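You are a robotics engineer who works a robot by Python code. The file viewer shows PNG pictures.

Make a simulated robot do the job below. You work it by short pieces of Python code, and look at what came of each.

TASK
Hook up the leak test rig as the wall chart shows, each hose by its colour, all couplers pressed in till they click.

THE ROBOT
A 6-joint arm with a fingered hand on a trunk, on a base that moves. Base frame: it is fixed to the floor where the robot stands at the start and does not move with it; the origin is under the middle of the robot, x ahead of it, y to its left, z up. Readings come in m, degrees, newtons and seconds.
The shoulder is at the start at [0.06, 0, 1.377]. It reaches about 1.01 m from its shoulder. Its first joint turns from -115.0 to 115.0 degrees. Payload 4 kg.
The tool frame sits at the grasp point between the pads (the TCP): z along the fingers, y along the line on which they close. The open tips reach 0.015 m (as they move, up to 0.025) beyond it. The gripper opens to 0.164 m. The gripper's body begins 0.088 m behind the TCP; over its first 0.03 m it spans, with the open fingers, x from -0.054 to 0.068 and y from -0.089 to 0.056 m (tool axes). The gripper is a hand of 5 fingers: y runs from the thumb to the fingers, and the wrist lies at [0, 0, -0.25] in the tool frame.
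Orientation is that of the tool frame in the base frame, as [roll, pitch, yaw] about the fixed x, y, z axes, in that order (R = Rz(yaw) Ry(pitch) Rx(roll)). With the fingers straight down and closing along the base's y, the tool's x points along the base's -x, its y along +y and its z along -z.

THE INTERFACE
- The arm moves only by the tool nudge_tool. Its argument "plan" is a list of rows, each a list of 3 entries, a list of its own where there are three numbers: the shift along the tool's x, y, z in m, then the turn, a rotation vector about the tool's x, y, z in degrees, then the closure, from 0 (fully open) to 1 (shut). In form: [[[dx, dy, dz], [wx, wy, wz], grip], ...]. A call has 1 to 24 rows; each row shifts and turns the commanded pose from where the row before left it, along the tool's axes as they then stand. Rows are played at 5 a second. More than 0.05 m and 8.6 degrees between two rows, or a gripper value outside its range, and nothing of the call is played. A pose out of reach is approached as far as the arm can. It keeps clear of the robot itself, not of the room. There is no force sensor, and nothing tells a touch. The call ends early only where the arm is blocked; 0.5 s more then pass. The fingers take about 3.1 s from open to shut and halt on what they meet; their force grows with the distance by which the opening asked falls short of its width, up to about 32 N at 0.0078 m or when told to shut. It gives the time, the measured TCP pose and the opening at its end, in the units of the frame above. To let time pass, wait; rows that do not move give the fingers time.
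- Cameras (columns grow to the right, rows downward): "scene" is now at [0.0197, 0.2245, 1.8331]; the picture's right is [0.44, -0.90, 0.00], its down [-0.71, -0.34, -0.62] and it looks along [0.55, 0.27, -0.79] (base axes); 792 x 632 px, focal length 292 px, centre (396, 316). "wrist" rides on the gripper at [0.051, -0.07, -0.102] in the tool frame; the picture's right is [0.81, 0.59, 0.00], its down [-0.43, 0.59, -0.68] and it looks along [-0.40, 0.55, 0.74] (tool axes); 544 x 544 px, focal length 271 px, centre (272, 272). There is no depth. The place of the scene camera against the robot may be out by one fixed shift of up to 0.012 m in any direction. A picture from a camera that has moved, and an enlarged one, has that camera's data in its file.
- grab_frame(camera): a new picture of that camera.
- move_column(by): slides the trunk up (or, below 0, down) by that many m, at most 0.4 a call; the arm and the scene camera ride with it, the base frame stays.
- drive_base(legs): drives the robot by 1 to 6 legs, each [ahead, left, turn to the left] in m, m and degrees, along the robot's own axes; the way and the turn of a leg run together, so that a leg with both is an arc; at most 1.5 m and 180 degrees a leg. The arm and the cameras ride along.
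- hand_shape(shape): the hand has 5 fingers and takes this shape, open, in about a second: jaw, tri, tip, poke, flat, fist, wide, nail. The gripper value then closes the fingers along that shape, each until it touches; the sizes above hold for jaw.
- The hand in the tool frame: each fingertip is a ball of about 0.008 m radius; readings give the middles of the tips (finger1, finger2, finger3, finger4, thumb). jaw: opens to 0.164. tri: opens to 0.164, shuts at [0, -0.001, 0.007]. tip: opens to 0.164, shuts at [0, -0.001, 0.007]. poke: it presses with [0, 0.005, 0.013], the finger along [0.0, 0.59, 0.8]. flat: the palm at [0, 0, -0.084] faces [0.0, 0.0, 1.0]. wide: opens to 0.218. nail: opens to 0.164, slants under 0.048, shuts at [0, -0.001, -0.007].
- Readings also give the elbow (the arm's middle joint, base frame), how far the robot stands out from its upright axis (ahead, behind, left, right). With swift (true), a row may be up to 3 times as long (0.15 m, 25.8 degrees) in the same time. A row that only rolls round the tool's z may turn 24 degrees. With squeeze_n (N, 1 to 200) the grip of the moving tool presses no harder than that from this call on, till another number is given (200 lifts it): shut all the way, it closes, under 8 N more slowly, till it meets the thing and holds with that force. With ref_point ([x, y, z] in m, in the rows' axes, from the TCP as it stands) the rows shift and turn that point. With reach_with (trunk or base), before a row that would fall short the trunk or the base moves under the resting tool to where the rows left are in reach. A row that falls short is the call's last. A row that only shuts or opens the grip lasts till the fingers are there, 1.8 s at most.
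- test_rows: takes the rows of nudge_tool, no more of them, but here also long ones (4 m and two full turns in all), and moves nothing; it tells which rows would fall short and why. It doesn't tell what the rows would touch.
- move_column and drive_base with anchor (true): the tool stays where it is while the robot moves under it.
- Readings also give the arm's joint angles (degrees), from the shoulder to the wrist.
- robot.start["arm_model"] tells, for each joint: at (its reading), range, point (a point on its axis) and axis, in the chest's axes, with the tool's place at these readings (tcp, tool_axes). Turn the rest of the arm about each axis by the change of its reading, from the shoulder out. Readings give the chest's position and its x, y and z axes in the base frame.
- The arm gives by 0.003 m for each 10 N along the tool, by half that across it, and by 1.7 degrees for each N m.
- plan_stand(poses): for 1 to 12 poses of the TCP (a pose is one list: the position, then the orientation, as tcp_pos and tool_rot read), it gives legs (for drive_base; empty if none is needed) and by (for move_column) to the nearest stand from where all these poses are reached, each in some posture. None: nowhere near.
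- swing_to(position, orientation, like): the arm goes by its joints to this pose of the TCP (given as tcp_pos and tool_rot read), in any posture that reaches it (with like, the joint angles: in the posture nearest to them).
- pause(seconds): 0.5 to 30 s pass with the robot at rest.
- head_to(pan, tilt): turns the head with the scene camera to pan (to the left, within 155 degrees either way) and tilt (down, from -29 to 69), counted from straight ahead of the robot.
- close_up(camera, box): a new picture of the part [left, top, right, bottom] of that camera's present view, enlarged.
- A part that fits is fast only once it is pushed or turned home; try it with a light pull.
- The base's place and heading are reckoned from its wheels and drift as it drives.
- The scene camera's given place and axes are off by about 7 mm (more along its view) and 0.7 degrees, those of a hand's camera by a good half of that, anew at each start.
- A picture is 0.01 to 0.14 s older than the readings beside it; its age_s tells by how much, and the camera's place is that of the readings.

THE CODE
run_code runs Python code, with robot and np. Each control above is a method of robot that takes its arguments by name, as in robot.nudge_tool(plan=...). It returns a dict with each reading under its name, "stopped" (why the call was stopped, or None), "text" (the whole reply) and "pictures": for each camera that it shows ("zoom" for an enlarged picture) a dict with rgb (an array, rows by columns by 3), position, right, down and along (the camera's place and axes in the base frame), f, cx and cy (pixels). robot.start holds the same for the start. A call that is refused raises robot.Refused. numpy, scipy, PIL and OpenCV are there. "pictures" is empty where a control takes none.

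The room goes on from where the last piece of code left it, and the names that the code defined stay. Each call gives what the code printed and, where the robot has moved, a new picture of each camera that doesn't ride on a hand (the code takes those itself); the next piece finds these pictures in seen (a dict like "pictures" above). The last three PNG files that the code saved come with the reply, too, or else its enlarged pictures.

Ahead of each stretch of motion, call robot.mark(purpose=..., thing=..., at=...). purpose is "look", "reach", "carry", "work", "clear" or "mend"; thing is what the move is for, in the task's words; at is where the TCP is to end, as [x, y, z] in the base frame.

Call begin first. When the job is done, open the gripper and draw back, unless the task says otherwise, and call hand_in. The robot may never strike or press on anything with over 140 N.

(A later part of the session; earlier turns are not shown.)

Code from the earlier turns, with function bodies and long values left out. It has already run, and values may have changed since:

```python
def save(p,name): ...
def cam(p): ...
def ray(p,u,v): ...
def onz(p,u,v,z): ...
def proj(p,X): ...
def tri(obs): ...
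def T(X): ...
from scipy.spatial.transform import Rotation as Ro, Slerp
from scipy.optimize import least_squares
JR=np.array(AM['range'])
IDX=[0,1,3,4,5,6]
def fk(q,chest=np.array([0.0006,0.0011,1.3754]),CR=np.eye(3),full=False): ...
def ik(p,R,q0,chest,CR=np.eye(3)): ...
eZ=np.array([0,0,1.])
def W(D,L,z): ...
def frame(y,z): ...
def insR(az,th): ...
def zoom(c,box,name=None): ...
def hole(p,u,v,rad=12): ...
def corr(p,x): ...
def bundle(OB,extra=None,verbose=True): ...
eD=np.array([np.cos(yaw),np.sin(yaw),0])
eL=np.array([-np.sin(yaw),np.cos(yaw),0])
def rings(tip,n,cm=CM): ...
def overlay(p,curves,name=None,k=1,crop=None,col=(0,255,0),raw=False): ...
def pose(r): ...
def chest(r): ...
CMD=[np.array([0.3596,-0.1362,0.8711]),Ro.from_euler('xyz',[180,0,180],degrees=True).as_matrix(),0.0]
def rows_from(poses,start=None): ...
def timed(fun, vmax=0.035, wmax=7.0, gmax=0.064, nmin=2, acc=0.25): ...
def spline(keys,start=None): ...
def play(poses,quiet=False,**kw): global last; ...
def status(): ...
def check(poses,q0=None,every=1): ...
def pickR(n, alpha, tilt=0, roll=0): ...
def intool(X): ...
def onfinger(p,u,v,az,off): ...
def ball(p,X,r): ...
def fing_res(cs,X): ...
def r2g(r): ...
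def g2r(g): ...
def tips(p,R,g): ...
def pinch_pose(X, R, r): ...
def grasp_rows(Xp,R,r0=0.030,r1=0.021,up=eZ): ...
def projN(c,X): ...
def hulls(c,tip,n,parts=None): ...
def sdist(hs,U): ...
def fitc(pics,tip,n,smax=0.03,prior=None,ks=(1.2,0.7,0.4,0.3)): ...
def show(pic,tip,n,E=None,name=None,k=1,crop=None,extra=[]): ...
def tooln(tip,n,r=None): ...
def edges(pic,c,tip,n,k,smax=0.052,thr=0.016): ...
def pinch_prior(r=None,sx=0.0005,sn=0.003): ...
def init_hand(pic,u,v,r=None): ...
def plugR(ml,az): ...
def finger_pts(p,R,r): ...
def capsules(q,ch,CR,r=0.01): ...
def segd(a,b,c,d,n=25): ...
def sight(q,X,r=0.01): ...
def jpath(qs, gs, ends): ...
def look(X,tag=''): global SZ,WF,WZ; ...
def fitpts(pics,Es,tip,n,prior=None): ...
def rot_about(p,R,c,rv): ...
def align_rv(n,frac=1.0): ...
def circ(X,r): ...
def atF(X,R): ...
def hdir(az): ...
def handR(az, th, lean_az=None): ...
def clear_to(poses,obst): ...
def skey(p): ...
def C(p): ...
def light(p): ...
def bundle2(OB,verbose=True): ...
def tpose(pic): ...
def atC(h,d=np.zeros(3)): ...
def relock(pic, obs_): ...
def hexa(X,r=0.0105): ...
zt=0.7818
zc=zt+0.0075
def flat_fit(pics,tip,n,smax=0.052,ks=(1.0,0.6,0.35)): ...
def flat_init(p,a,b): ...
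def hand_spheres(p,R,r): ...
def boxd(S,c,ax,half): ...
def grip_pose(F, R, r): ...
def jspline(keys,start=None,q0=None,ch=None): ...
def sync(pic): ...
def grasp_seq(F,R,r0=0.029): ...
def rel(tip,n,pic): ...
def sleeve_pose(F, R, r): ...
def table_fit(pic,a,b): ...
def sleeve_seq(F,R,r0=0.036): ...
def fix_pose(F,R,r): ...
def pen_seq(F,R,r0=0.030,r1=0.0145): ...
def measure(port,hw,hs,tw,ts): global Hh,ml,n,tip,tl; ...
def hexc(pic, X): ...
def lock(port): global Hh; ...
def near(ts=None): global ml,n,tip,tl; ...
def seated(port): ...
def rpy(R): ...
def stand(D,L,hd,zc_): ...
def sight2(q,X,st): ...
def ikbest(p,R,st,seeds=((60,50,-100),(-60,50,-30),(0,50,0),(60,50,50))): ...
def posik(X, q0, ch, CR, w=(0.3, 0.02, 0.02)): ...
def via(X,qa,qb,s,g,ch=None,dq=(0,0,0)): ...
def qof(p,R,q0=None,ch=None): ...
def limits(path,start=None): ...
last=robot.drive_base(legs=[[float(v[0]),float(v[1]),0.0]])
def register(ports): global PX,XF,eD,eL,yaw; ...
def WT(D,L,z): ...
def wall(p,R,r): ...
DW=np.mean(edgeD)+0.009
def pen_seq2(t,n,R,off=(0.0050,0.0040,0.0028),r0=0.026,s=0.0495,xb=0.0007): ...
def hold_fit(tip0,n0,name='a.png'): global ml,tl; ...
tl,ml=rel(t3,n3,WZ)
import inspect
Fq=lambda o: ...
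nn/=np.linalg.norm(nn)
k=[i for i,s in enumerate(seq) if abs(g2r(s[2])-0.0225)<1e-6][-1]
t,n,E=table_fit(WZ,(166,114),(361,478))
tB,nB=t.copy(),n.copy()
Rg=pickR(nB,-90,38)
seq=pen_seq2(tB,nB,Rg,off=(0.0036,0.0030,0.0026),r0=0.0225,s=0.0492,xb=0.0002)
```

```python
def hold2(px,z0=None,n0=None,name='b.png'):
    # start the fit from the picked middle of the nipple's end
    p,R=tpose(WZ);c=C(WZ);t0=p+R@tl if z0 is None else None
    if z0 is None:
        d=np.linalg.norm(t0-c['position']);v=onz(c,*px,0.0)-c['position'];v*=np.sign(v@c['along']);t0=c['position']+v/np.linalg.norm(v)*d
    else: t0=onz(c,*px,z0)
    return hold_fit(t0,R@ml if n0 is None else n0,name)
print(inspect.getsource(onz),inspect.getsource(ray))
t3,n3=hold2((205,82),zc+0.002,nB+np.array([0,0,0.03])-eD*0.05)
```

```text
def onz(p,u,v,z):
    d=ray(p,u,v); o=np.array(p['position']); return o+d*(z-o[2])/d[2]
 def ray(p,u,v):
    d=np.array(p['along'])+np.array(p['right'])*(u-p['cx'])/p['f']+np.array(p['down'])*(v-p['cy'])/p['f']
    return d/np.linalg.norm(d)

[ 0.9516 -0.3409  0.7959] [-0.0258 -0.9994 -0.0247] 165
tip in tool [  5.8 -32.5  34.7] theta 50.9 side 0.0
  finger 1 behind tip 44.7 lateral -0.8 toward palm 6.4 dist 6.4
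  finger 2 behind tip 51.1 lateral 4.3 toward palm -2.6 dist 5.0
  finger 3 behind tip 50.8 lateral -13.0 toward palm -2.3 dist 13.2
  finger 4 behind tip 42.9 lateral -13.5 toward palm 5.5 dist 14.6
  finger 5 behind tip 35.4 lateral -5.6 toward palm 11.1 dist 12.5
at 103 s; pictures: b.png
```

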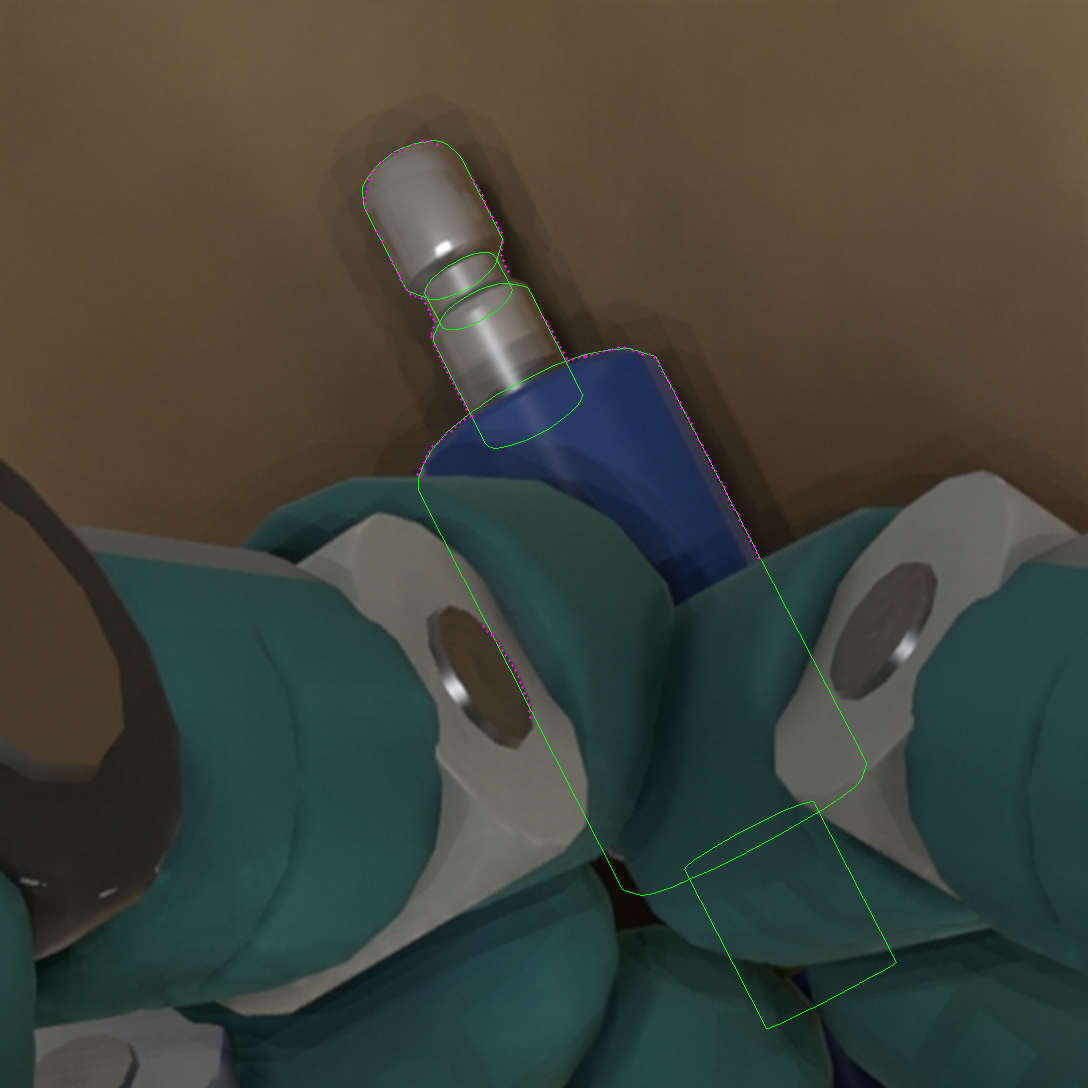

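```python
def hold3(px=None,name='b.png',smax=0.024):
    global tl,ml
    p,R=tpose(WZ);c=C(WZ);t0=p+R@tl
    if px is not None: t0=c['position']+ray(c,*px)*np.linalg.norm(t0-c['position'])
    F=[p+R@np.array(f) for f in last['fingertips']]
    def pr(t,m):
        d=[np.linalg.norm(np.cross(f-t,m)) for f in F];return np.array([(d[1]-d[2])/0.0008,((d[1]+d[2])/2-0.0100)/0.0008])
    t3,n3,E=fitc([WZ],t0,R@ml,smax=smax,prior=pr,ks=(1.0,0.6,0.4,0.3));print(T(t3),T(n3),len(E[0]));tl,ml=rel(t3,n3,WZ);show(WZ,t3,n3,E[0],name,2);return t3,n3
tl=np.array([0.003,-0.0315,0.038]);ml=np.array([0.03,-0.8,0.6]);ml/=np.linalg.norm(ml)
t3,n3=hold3((205,82))
sync(WZ)
path=timed(spline([(CMD[0]+W(-0.003,0.002,0.030),CMD[1],CMD[2])]),vmax=0.010)
robot.mark(purpose='carry',thing='blue hose over the rig to FILL',at=[float(x) for x in path[-1][0]])
play(path)
look(CMD[0]+CMD[1]@(tl-ml*0.024));print(last['fingertips'])
t3,n3=hold3()
```

```text
[ 0.9511 -0.3403  0.7972] [-0.0258 -0.9987 -0.0445] 137
tip in tool [  6.3 -32.9  33.3] theta 49.8 side 0.0
  finger 1 behind tip 44.2 lateral -1.3 toward palm 4.2 dist 4.4
  finger 2 behind tip 50.4 lateral 3.8 toward palm -4.9 dist 6.2
  finger 3 behind tip 50.1 lateral -13.5 toward palm -4.6 dist 14.3
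  finger 4 behind tip 42.4 lateral -14.0 toward palm 3.4 dist 14.4
  finger 5 behind tip 34.9 lateral -6.1 toward palm 9.2 dist 11.0
sync shift mm [-0.6  3.7  0.9] cam-vs-reading [-1.4  2.9 -0.1] [ 0.35 -0.03 -0.01]
t 104.9 tcp [ 0.9576 -0.2943  0.8311] err mm [ 2.  -2.2 -2.4] deg [-0.17  0.17  0.03] gap 0.0101 q [-6.7, 60.9, 0.0, 54.3, -41.7, 65.1, -80.0] chest [0.1953, 0.0571, 1.0313]
 tips r [ 5.9 10.4 11.2  8.2  9.8] z [3.2 5.9 6.  4.4 5.5] az [ -17.   46.  134. -155.  -87.]
[[0.0057, -0.0017, 0.0032], [0.0072, 0.0075, 0.0059], [-0.0078, 0.008, 0.006], [-0.0074, -0.0035, 0.0044], [0.0005, -0.0098, 0.0055]]
[ 0.9494 -0.3439  0.8178] [-0.1065 -0.9888  0.1047] 31
tip in tool [  4.8 -31.6  40.6] theta 58.3 side 4.5
  finger 1 behind tip 44.9 lateral 4.4 toward palm 16.1 dist 16.7
  finger 2 behind tip 51.1 lateral 6.4 toward palm 9.0 dist 11.1
  finger 3 behind tip 52.7 lateral -8.5 toward palm 8.7 dist 12.1
  finger 4 behind tip 43.7 lateral -8.8 toward palm 16.1 dist 18.3
  finger 5 behind tip 37.2 lateral -1.4 toward palm 18.4 dist 18.5
at 105 s; pictures: scene, a.png, c.png, b.png
```

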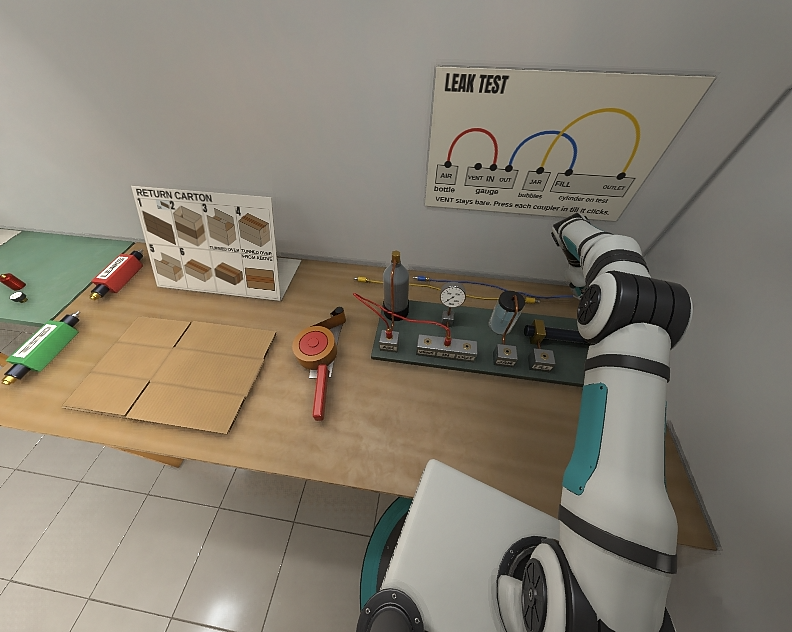

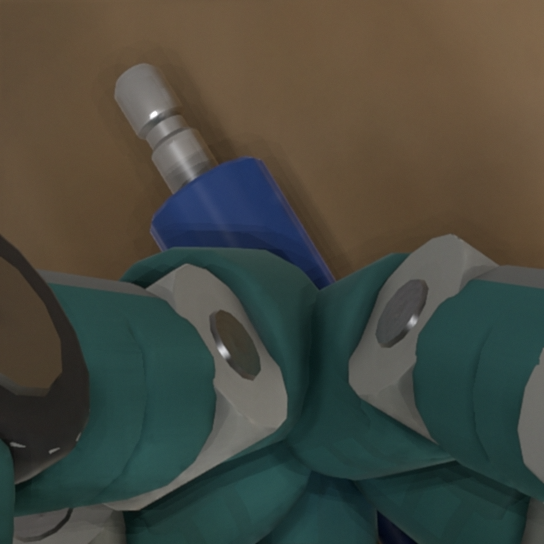

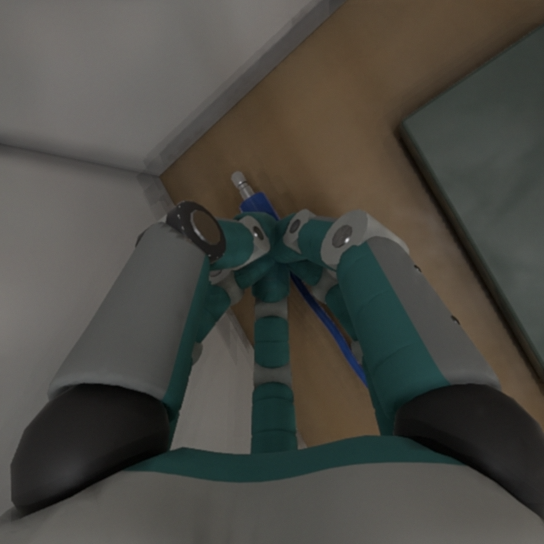

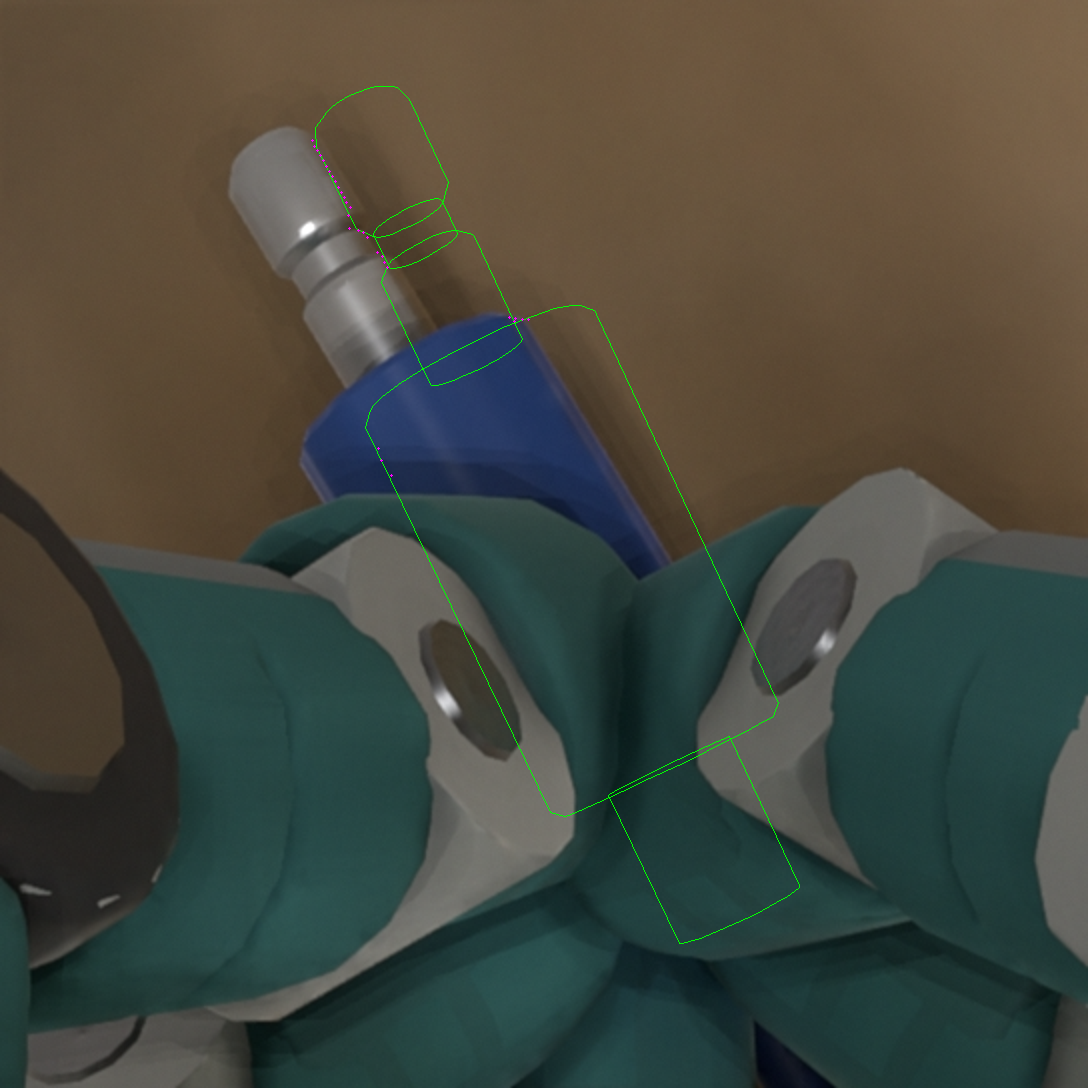

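```python
for t0_ in ([0.001,-0.033,0.038],[0.0,-0.031,0.041]):
    tl=np.array(t0_);ml=np.array([0.0,-0.8,0.6])
    t3,n3=hold3((134,80))
p,R=tpose(WZ);c=C(WZ)
for d in np.arange(-4,5,2):
    X=t3+ray(c,*proj(c,t3))*d/1000;print(d,np.round(R.T@(X-p)*1000,1))
```

```text
[ 0.9563 -0.3459  0.8165] [ 0.014  -0.9978  0.0645] 152
tip in tool [ -2.2 -32.2  42.7] theta 56.0 side -2.4
  finger 1 behind tip 47.7 lateral 5.9 toward palm 15.7 dist 16.7
  finger 2 behind tip 53.8 lateral 7.1 toward palm 8.3 dist 10.9
  finger 3 behind tip 53.6 lateral -7.9 toward palm 7.9 dist 11.2
  finger 4 behind tip 45.0 lateral -7.1 toward palm 15.7 dist 17.2
  finger 5 behind tip 39.4 lateral 1.0 toward palm 18.3 dist 18.3
[ 0.9563 -0.3459  0.8166] [ 0.0144 -0.9977  0.0659] 151
tip in tool [ -2.2 -32.2  42.6] theta 56.1 side -2.4
  finger 1 behind tip 47.6 lateral 5.9 toward palm 15.7 dist 16.7
  finger 2 behind tip 53.8 lateral 7.1 toward palm 8.3 dist 10.9
  finger 3 behind tip 53.5 lateral -7.9 toward palm 7.9 dist 11.2
  finger 4 behind tip 44.9 lateral -7.1 toward palm 15.7 dist 17.2
  finger 5 behind tip 39.4 lateral 1.0 toward palm 18.3 dist 18.3
-4 [ -0.8 -33.2  39. ]
-2 [ -1.5 -32.7  40.8]
0 [ -2.2 -32.2  42.6]
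2 [ -2.8 -31.7  44.5]
4 [ -3.5 -31.3  46.3]
at 105 s; pictures: b.png
```

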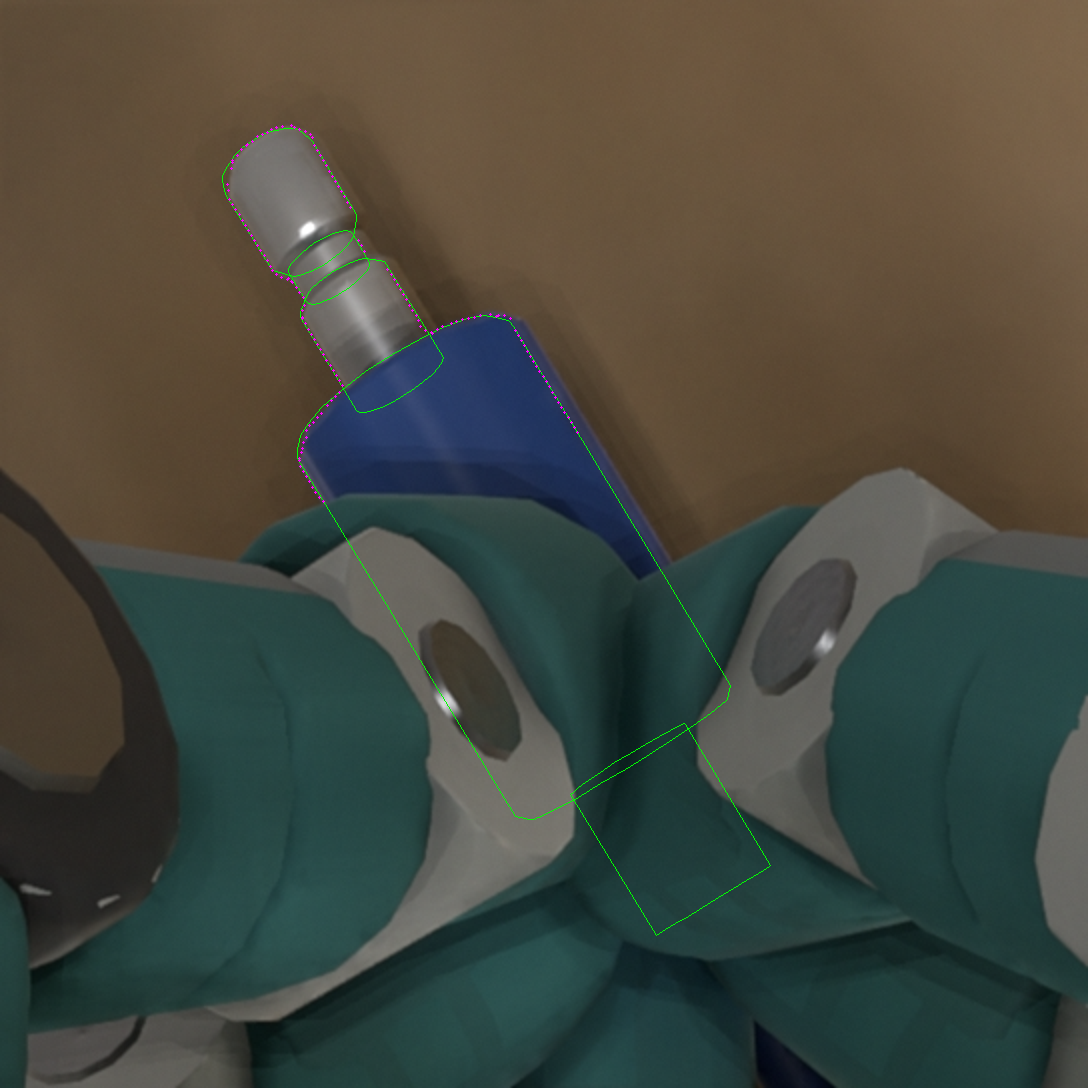

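```python
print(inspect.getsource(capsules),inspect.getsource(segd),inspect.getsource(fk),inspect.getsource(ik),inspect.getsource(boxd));print(JR)
tl=np.array([-0.0011,-0.033,0.0399]);ml=np.array([-0.02,-0.82,0.57]);ml/=np.linalg.norm(ml)
ch,CR=chest(last);q=np.array(last['joint angles'])
print([ (T(a),T(b),r) for a,b,r in capsules(q,ch,CR,0.01)][:4])
for X,seed in [((0.96,-0.27,0.90),(-62,62,-80)),((0.96,-0.21,1.0),(-78,60,-80)),((0.955,-0.17,1.12),(-90,58,-80)),((0.95,-0.16,1.28),(-102,55,-80)),((0.94,-0.16,1.43),(-110,52,-80))]:
    qq,e=posik(W(*X),np.r_[q[:4],seed],ch,CR);p,R=fk(qq,ch,CR);nn=R@ml
    print(X,np.round(qq),round(e,1),'n',T(nn),'pitch',round(np.degrees(np.arcsin(nn[2]))),'wrist',T(p-R[:,2]*0.25),wall(p,R,0.012))
```

```text
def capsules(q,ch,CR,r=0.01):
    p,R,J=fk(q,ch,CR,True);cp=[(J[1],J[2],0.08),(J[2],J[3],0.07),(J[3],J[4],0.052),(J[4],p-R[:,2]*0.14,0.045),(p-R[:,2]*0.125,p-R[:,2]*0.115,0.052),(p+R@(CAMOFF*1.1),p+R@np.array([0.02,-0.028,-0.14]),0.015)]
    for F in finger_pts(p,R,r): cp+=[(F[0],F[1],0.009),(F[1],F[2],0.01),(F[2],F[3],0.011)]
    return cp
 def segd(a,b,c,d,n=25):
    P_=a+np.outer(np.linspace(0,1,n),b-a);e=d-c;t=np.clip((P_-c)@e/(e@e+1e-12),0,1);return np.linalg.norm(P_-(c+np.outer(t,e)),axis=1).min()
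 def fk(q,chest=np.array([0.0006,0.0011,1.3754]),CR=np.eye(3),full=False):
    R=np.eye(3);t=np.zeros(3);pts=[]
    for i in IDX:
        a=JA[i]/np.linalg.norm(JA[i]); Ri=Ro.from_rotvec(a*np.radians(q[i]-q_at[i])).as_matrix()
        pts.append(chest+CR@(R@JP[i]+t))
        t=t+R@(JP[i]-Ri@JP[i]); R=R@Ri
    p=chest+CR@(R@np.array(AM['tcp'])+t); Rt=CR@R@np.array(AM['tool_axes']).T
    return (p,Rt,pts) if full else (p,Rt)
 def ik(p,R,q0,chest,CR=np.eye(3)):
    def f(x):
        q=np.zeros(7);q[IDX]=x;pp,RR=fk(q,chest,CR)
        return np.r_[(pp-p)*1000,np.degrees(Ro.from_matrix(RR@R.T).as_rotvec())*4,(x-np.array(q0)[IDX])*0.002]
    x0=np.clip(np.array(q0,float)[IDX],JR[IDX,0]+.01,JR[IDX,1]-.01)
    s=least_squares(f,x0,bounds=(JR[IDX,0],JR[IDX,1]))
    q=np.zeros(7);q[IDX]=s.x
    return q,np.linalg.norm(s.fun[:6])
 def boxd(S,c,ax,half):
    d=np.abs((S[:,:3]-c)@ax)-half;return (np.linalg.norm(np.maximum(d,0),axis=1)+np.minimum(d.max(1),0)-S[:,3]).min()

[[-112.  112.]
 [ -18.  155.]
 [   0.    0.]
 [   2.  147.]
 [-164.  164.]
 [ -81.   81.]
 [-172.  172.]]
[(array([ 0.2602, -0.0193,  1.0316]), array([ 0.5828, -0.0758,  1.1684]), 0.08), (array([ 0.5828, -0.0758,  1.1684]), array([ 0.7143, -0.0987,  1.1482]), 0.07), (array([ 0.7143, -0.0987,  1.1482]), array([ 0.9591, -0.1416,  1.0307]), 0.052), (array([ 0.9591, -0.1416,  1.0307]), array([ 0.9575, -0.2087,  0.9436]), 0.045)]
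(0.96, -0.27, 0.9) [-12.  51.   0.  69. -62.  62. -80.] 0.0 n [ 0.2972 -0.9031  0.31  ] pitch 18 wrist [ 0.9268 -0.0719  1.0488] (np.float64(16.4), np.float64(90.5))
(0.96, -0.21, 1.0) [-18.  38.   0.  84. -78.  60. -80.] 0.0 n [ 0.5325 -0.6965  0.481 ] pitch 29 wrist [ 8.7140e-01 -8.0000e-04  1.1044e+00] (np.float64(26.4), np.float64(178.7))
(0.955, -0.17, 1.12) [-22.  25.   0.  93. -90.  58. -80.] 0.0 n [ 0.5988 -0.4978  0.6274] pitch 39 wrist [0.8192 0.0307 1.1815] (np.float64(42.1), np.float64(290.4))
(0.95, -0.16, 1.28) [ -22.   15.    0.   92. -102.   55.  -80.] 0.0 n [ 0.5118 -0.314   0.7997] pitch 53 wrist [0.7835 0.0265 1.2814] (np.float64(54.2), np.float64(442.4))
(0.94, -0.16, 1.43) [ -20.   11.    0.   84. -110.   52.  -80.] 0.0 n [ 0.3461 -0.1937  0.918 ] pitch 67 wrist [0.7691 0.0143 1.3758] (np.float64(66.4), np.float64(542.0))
at 105 s; pictures: none, as the robot has not moved
```

```python
def nik(X,nd,q0,ch,CR,j6max=74,wn=30,m=None):
    m=ml if m is None else m;nd=np.array(nd)/np.linalg.norm(nd)
    lo,hi=JR[IDX,0]+3,JR[IDX,1]-3;hi=hi.copy();hi[4]=j6max
    def f(x):
        q=np.zeros(7);q[IDX]=x;p,R=fk(q,ch,CR);return np.r_[(p-X)*1000,(R@m-nd)*wn,(x[3:]-np.array(q0)[4:])*[0.08,0.08,0.12]]
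    s=least_squares(f,np.clip(np.array(q0,float)[IDX],lo+.1,hi-.1),bounds=(lo,hi));q=np.zeros(7);q[IDX]=s.x;return q,np.linalg.norm(s.fun[:3])
OB={'bottle':((0.834,0.279,0.79),(0.834,0.279,0.985),0.036),'gauge':((0.805,0.128,0.80),(0.805,0.128,0.91),0.038),'jar':((0.83,-0.022,0.80),(0.83,-0.022,0.91),0.038),'cyl':((0.80,-0.1,0.82),(0.80,-0.29,0.82),0.032)}
def clear(q,r=0.012):
    cp=capsules(q,*chest(last),r);o={k:round(float(min(segd(a,b,W(*A),W(*B))-rr-rb for a,b,rr in cp))*1000) for k,(A,B,rb) in OB.items()}
    o['back']=round(float(min(DW-max(a@eD,b@eD)-rr for a,b,rr in cp))*1000);o['right']=round(float(min(min(a@eL,b@eL)-rr+0.405 for a,b,rr in cp))*1000);return o
def path_clear(path,every=1):
    q=np.array(last['joint angles']);best={}
    for i,(p,R,g) in enumerate(path):
        q,e=ik(p,R,q,*chest(last))
        if e>1: print('short',i,round(e,1))
        if i%every==0:
            for k,v in clear(q,g2r(g)).items(): best[k]=min(best.get(k,1e9),v)
    print('least clearance mm',best);return q
sync(WZ)
keys=[];g=CMD[2]
for X,pit,seed in [((0.958,-0.275,0.89),24,(-62,66,-80)),((0.96,-0.225,0.99),45,(-82,68,-80)),((0.96,-0.175,1.11),58,(-97,66,-80)),((0.955,-0.16,1.27),68,(-106,60,-80)),((0.945,-0.16,1.43),72,(-110,56,-80))]:
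    nd=-eL*np.cos(np.radians(pit))+eZ*np.sin(np.radians(pit))+eD*0.1
    qq,e=nik(W(*X),nd,np.r_[q[:4],seed],ch,CR);p,R=fk(qq,ch,CR);nn=R@ml;keys.append((p,R,g,qq))
    print(X,np.round(qq),round(e,1),'n',T(nn),'pitch',round(np.degrees(np.arcsin(nn[2]))),'wrist',T(p-R[:,2]*0.25),clear(qq))
path=timed(jspline(keys),vmax=0.034,wmax=6);limits(path);path_clear(path)
print(robot.test_rows(plan=rows_from(path[:24]))['text'])
```

```text
sync shift mm [-0.1 -2.2 -3. ] cam-vs-reading [-2.1  0.  -0.5] [-0.07  0.05 -0.14]
(0.958, -0.275, 0.89) [-13.  60.   0.  57. -63.  74. -74.] 0.0 n [ 0.1057 -0.9109  0.3988] pitch 24 wrist [ 0.9609 -0.0613  1.0197] {'bottle': 258, 'gauge': 160, 'jar': 72, 'cyl': 94, 'back': 15, 'right': 109}
(0.96, -0.225, 0.99) [-19.  48.   0.  77. -85.  74. -53.] 0.1 n [ 0.1362 -0.7246  0.6756] pitch 43 wrist [0.9023 0.012  1.0447] {'bottle': 194, 'gauge': 113, 'jar': 67, 'cyl': 142, 'back': 23, 'right': 161}
(0.96, -0.175, 1.11) [ -23.   35.    0.   88. -101.   74.  -47.] 0.1 n [ 0.1591 -0.557   0.8151] pitch 55 wrist [0.8509 0.0499 1.11  ] {'bottle': 174, 'gauge': 130, 'jar': 123, 'cyl': 226, 'back': 36, 'right': 209}
(0.955, -0.16, 1.27) [ -24.   26.    0.   85. -109.   74.  -58.] 0.1 n [ 0.1379 -0.3872  0.9116] pitch 66 wrist [0.8347 0.0539 1.2226] {'bottle': 239, 'gauge': 233, 'jar': 232, 'cyl': 348, 'back': 45, 'right': 225}
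(0.945, -0.16, 1.43) [ -24.   21.    0.   72. -109.   69.  -75.] 0.0 n [ 0.1075 -0.309   0.945 ] pitch 71 wrist [0.8271 0.0493 1.3609] {'bottle': 353, 'gauge': 368, 'jar': 366, 'cyl': 470, 'back': 55, 'right': 225}
rows 24 0.033 5.9
least clearance mm {'bottle': 169, 'gauge': 107, 'jar': 63, 'cyl': 76, 'back': 11, 'right': 82}
every row is in reach
fingertips at the last pose, as now bent (base frame): [[0.949, 0.112, 1.433], [0.952, 0.108, 1.425], [0.963, 0.12, 1.426], [0.957, 0.122, 1.435], [0.952, 0.117, 1.442]]
at 105 s; pictures: scene
```

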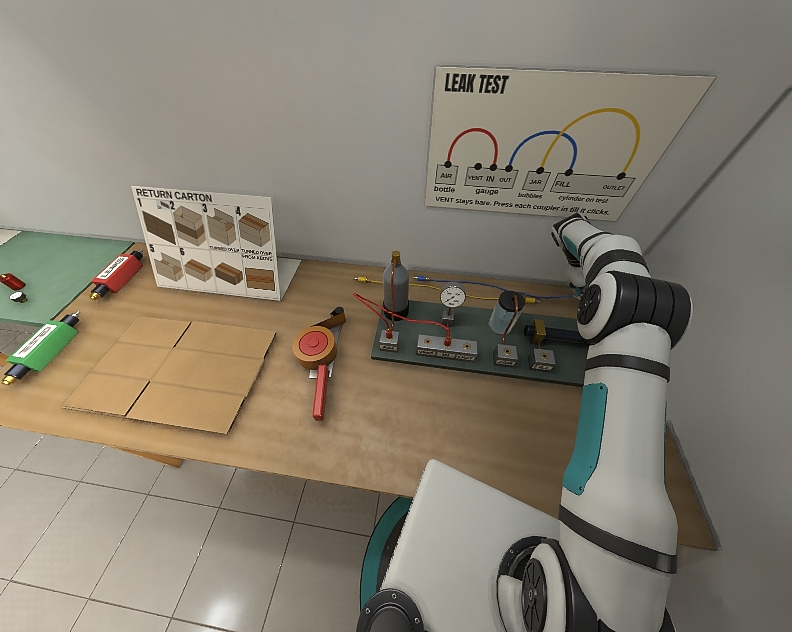

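```python
keys=[]
for X,pit,j6,seed in [((0.957,-0.275,0.89),22,69,(-62,66,-80)),((0.962,-0.225,0.99),43,72,(-82,68,-70)),((0.968,-0.175,1.12),58,74,(-97,66,-70))]:
    nd=-eL*np.cos(np.radians(pit))+eZ*np.sin(np.radians(pit))+eD*0.15
    qq,e=nik(W(*X),nd,np.r_[q[:4],seed],ch,CR,j6max=j6);p,R=fk(qq,ch,CR);nn=R@ml;keys.append((p,R,g,qq));print(np.round(qq),T(nn))
path=timed(jspline(keys),vmax=0.030,wmax=6);limits(path);path_clear(path)
robot.mark(purpose='carry',thing='blue hose over the rig to FILL',at=[float(x) for x in path[-1][0]])
play(path)
look(CMD[0]+CMD[1]@(tl-ml*0.024));print(last['fingertips'])
```

```text
[-13.  57.   0.  63. -62.  69. -74.] [ 0.1546 -0.9185  0.3641]
[-19.  47.   0.  77. -85.  72. -55.] [ 0.1691 -0.7344  0.6573]
[ -23.   36.    0.   86. -101.   74.  -51.] [ 0.1814 -0.54    0.8219]
rows 15 0.029 5.87
least clearance mm {'bottle': 175, 'gauge': 115, 'jar': 65, 'cyl': 76, 'back': 18, 'right': 82}
t 108.5 tcp [ 0.9685 -0.1767  1.1214] err mm [ 0.5 -1.6  1.4] deg [ 0.18 -0.4  -0.22] gap 0.0056 q [-23.0, 35.3, 0.0, 85.9, -101.0, 73.6, -50.8] chest [0.196, 0.0569, 1.0315]
 tips r [11.1 12.6 14.  11.6 13.2] z [5.6 6.7 7.7 7.3 8.6] az [ -18.   50.  136. -160.  -89.]
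[[0.0105, -0.0035, 0.0056], [0.0081, 0.0096, 0.0067], [-0.01, 0.0098, 0.0077], [-0.0109, -0.004, 0.0073], [0.0002, -0.0132, 0.0086]]
at 109 s; pictures: scene, a.png, b.png, c.png
```

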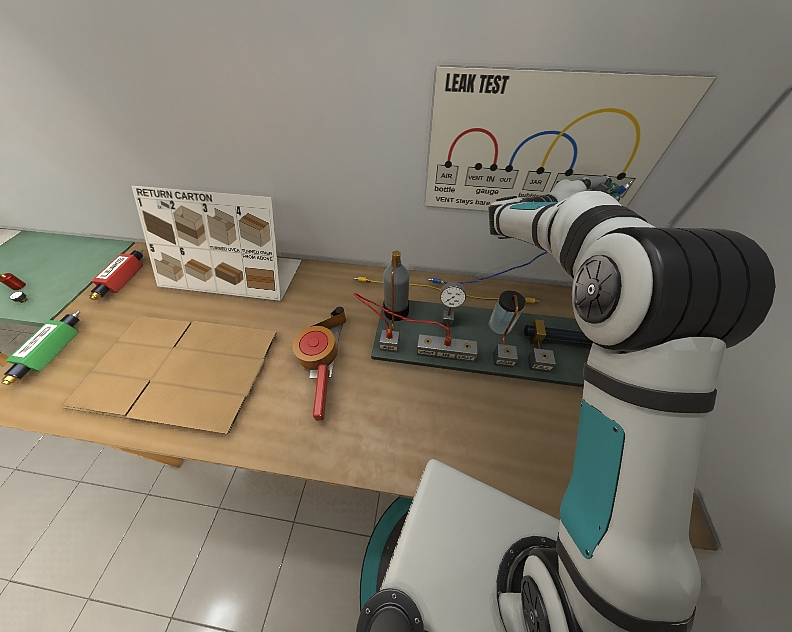

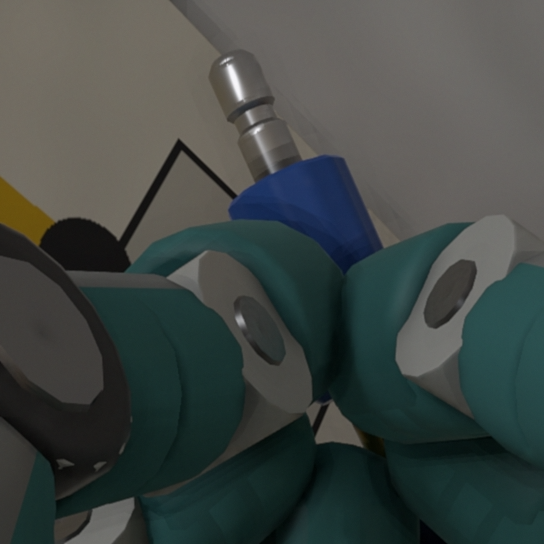

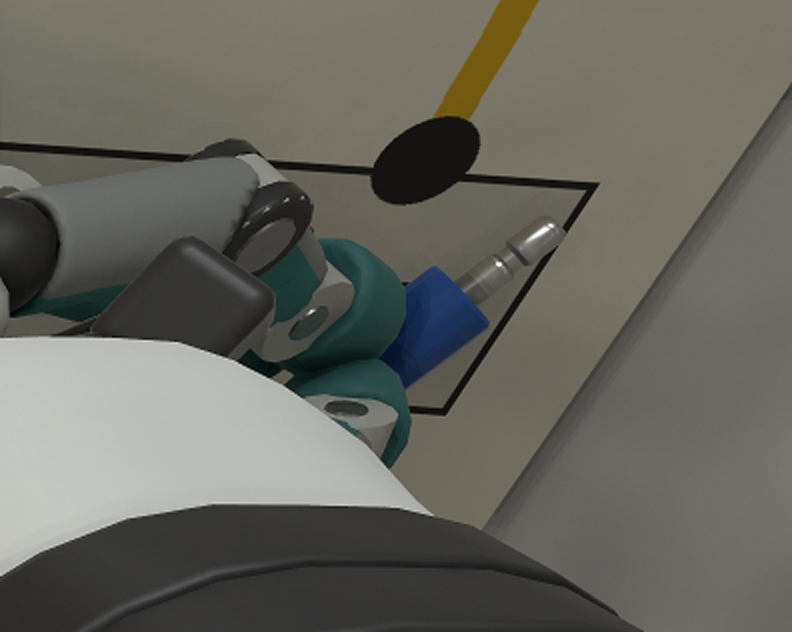

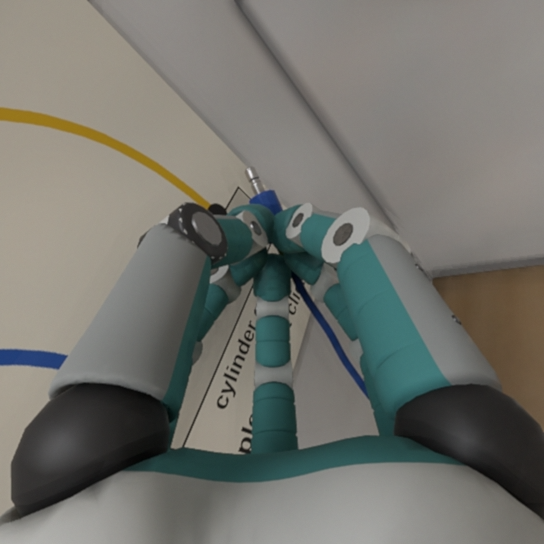

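```python
p,R=tpose(WZ)
X,e=tri([(C(WZ),232,60),(C(SZ),555,228)]);print(T(X),e,np.round(R.T@(X-p)*1000,1))
X2,e=tri([(C(WZ),280,182),(C(SZ),470,291)]);print(T(X2),e,np.round(R.T@(X2-p)*1000,1),np.linalg.norm(X-X2))
c=C(WZ);t0=c['position']+ray(c,232,60)*np.linalg.norm(p+R@tl-c['position'])
m0=np.array([0.12,-0.82,0.56]);m0/=np.linalg.norm(m0)
t3,n3,E=fitc([WZ],t0,R@m0,smax=0.026,ks=(1.0,0.6,0.4,0.3));a_,b_=rel(t3,n3,WZ);show(WZ,t3,n3,E[0],'a.png',2);show(SZ,t3,n3,None,'b.png',1)
```

```text
[ 0.9764 -0.2149  1.1515] [array([-8.2, -1.1]), array([0.1, 5.4])] [  6.9 -31.8  38. ]
[ 0.9771 -0.2079  1.1391] [array([-5.4, -1.6]), array([-0.6,  3.8])] [  4.6 -19.1  31.9] 0.014300813909033056
tip in tool [  5.6 -29.6  43.3] theta 51.1 side 3.4
  finger 1 behind tip 43.7 lateral 7.5 toward palm 12.9 dist 14.9
  finger 2 behind tip 53.3 lateral 5.7 toward palm 3.8 dist 6.8
  finger 3 behind tip 53.9 lateral -12.4 toward palm 2.9 dist 12.8
  finger 4 behind tip 43.5 lateral -14.0 toward palm 11.9 dist 18.4
  finger 5 behind tip 34.9 lateral -3.3 toward palm 16.7 dist 17.0
at 109 s; pictures: a.png, b.png
```

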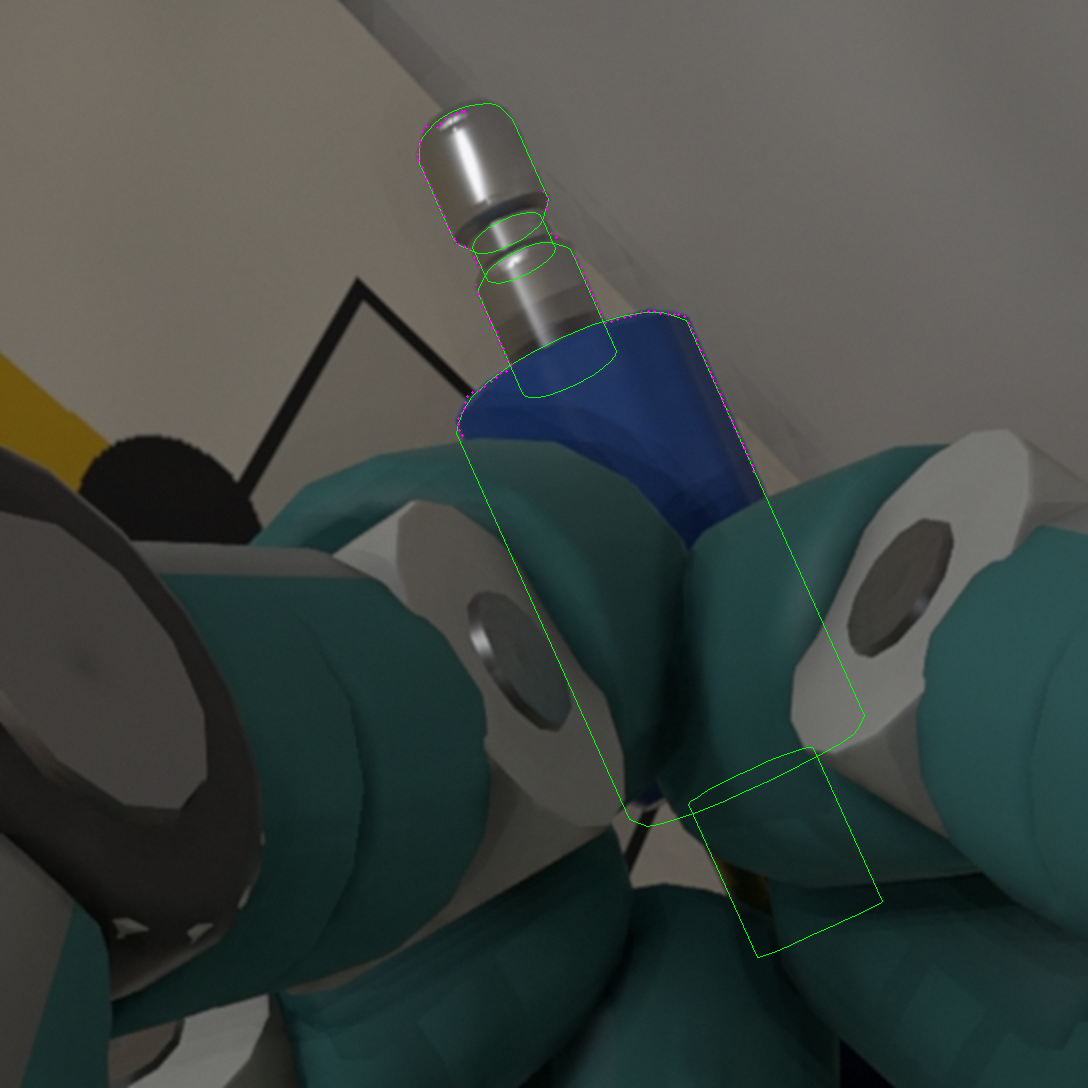

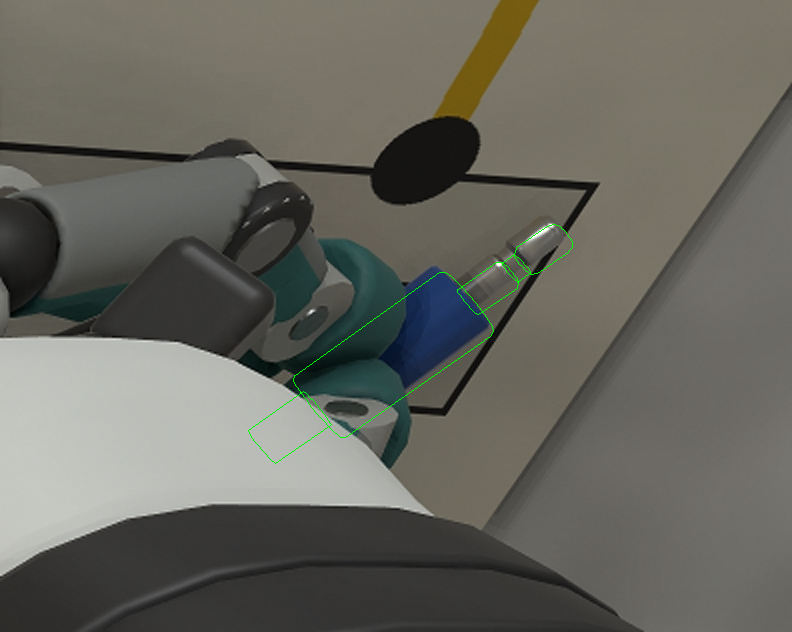

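```python
tl=np.array([0.0060,-0.0305,0.0410]);ml=np.array([0.09,-0.79,0.605]);ml/=np.linalg.norm(ml)
def timed2(fun,vmax=0.035,wmax=7.0,gmax=0.064,n0=2.5,n1=2.5):
    # as timed, with chosen lengths (rows) of the soft start and stop
    ss=np.linspace(0,1,301);Pz=[fun(s) for s in ss];c=[0]
    for a,b in zip(Pz[:-1],Pz[1:]):
        c.append(c[-1]+max(np.linalg.norm(b[0]-a[0])/vmax,np.degrees(Ro.from_matrix(a[1].T@b[1]).magnitude())/wmax,abs(b[2]-a[2])/gmax,1e-6))
    c=np.array(c);n=int(np.ceil(c[-1]+(n0+n1)/2))
    t=np.linspace(0,n,601);v=np.minimum(1,np.minimum(t/n0,(n-t)/n1));e=np.cumsum(v);e=(e-e[0])/(e[-1]-e[0])*c[-1]
    return [fun(float(np.interp(np.interp(i,t,e),c,ss))) for i in range(1,n+1)]
sync(WZ);ch,CR=chest(last);q=np.array(last['joint angles'])
keys=[]
for X,pit,j6,seed in [((0.966,-0.185,1.28),66,72,(-106,64,-62)),((0.955,-0.19,1.435),74,68,(-110,58,-72))]:
    nd=-eL*np.cos(np.radians(pit))+eZ*np.sin(np.radians(pit))+eD*0.12
    qq,e=nik(W(*X),nd,np.r_[q[:4],seed],ch,CR,j6max=j6);p,R=fk(qq,ch,CR);nn=R@ml;keys.append((p,R,g,qq));print(np.round(qq),T(nn))
path=timed2(jspline(keys),vmax=0.028,wmax=6,n0=2.5,n1=5);limits(path);path_clear(path)
robot.mark(purpose='carry',thing='blue hose over the rig to FILL',at=[float(x) for x in path[-1][0]])
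play(path)
look(CMD[0]+CMD[1]@(tl-ml*0.024));print(last['fingertips'])
S=robot.grab_frame(camera='scene')['pictures']['scene'];zoom('scene',[400,180,680,403],'b.png')
```

```text
sync shift mm [ 1.  -1.5  0.2] cam-vs-reading [ 0.5  0.1 -1.1] [-0.29 -0.07  0.4 ]
[ -21.   26.    0.   84. -112.   71.  -62.] [ 0.1221 -0.4074  0.9051]
[ -19.   19.    0.   77. -117.   61.  -73.] [ 0.121  -0.277   0.9532]
rows 16 0.026 2.37
least clearance mm {'bottle': 182, 'gauge': 142, 'jar': 134, 'cyl': 242, 'back': 26, 'right': 192}
t 113.3 tcp [ 0.9545 -0.1895  1.4348] err mm [-0.5  0.5 -0.2] deg [ 0.04  0.35 -0.17] gap 0.0059 q [-18.7, 18.9, 0.0, 76.9, -116.7, 61.3, -72.9] chest [0.1957, 0.0566, 1.0315]
 tips r [14.4 11.9 13.3 13.3 12.5] z [8.  7.2 7.  7.9 6.9] az [ -18.   58.  128. -163.  -88.]
Traceback (most recent call last):
  File "code110", line 19, in <module>
    look(CMD[0]+CMD[1]@(tl-ml*0.024));print(last['fingertips'])
    ~~~~^^^^^^^^^^^^^^^^^^^^^^^^^^^^^
  File "code32", line 8, in look
    S=robot.grab_frame(camera='scene')['pictures']['scene'];u,v=proj(C(S),X);SZ=zoom('scene',[u-33,v-26.3,u+33,v+26.3],'b.png');save(WF,'c.png')
                                                                                ~~~~^^^^^^^^^^^^^^^^^^^^^^^^^^^^^^^^^^^^^^^^^^^
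  File "code9", line 4, in zoom
    p=robot.close_up(camera=c,box=[float(b) for b in box])['pictures']['zoom']
      ~~~~~~~~~~~~~~^^^^^^^^^^^^^^^^^^^^^^^^^^^^^^^^^^^^^^
Refused: -65.52637402739798 is not a number from 0 to 632
at 113 s; pictures: scene, a.png
```

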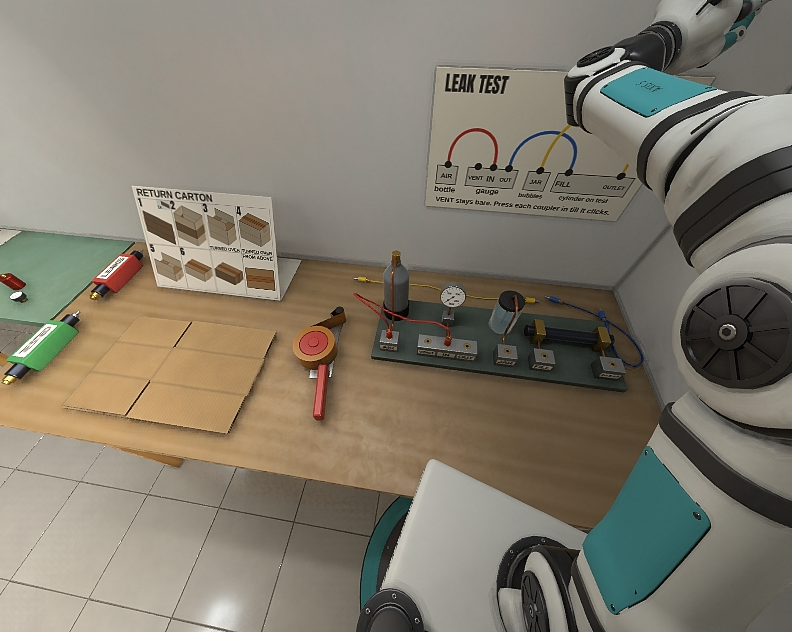

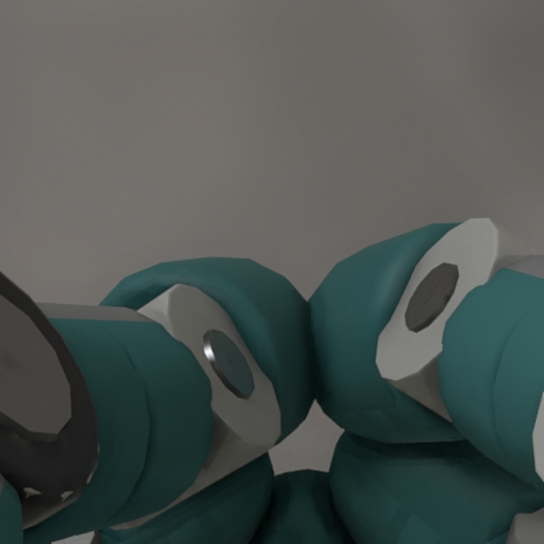

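```python
S=robot.grab_frame(camera='scene')['pictures']['scene'];Z1=zoom('scene',[515,270,665,390],'a.png');Z2=zoom('scene',[340,235,540,395],'b.png')
print(last['fingertips'])
WF=robot.grab_frame(camera='wrist')['pictures']['wrist'];save(WF,'c.png')
```

```text
[[0.0137, -0.0044, 0.008], [0.0063, 0.0101, 0.0072], [-0.0081, 0.0105, 0.007], [-0.0127, -0.0039, 0.0079], [0.0005, -0.0125, 0.0069]]
at 113 s; pictures: a.png, b.png, c.png
```

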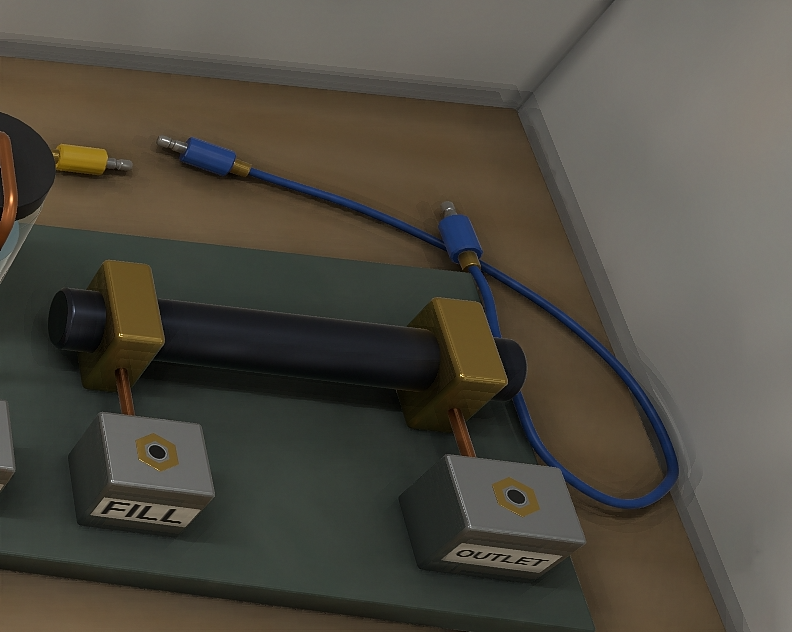

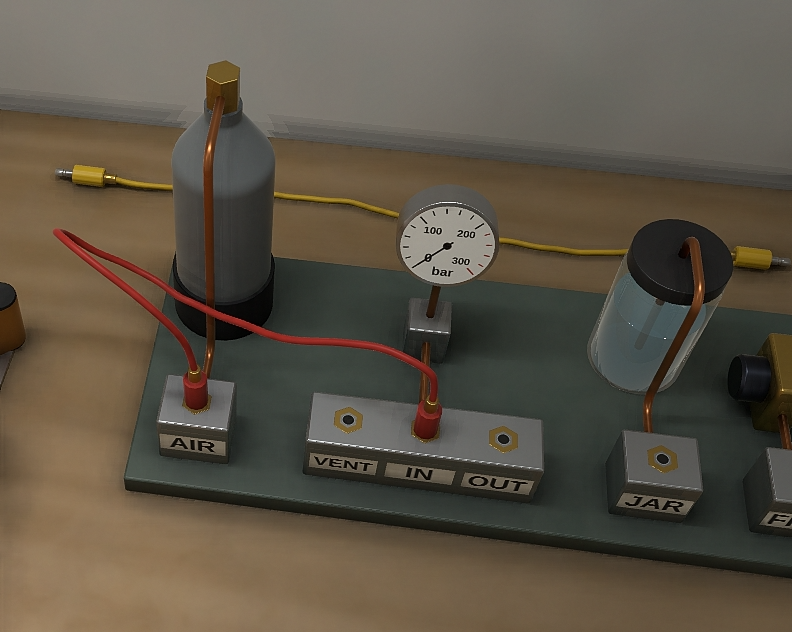

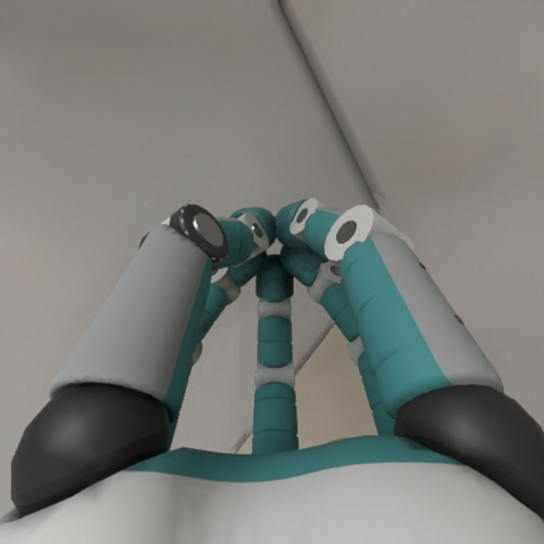

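```python
Za=zoom('scene',[580,300,650,356],'a.png');Zb=zoom('scene',[522,280,588,332.6],'b.png');Zc=zoom('scene',[590,325,656,377.6],'c.png')
c=C(Z1)
for nm,px,z in [('Atip',(158,141),zc),('Afer',(250,171),zc),('Btip',(447,205),zc+0.005),('Bfer',(471,266),zc+0.005),('Ytip',(133,166),zc),('U',(675,470),zt+0.003),('U2',(630,503),zt+0.003),('h',(540,450),zt+0.003),('h2',(540,450),zt+0.02),('x',(440,243),zt+0.003),('corner',(516,108),zt),('wallR',(740,632),zt)]:
    print(nm,T(onz(c,*px,z)))
```

```text
Atip [ 0.9586 -0.1721  0.7893]
Afer [ 0.9424 -0.2214  0.7893]
Btip [ 0.9277 -0.3242  0.7943]
Bfer [ 0.8844 -0.3256  0.7943]
Ytip [ 0.9365 -0.1545  0.7893]
U [ 0.7719 -0.3992  0.7848]
U2 [ 0.7488 -0.3702  0.7848]
h [ 0.7742 -0.3349  0.7848]
h2 [ 0.7626 -0.3219  0.8018]
x [ 0.907  -0.3201  0.7848]
corner [ 1.0246 -0.3957  0.7818]
wallR [ 0.6858 -0.401   0.7818]
at 113 s; pictures: a.png, b.png, c.png
```

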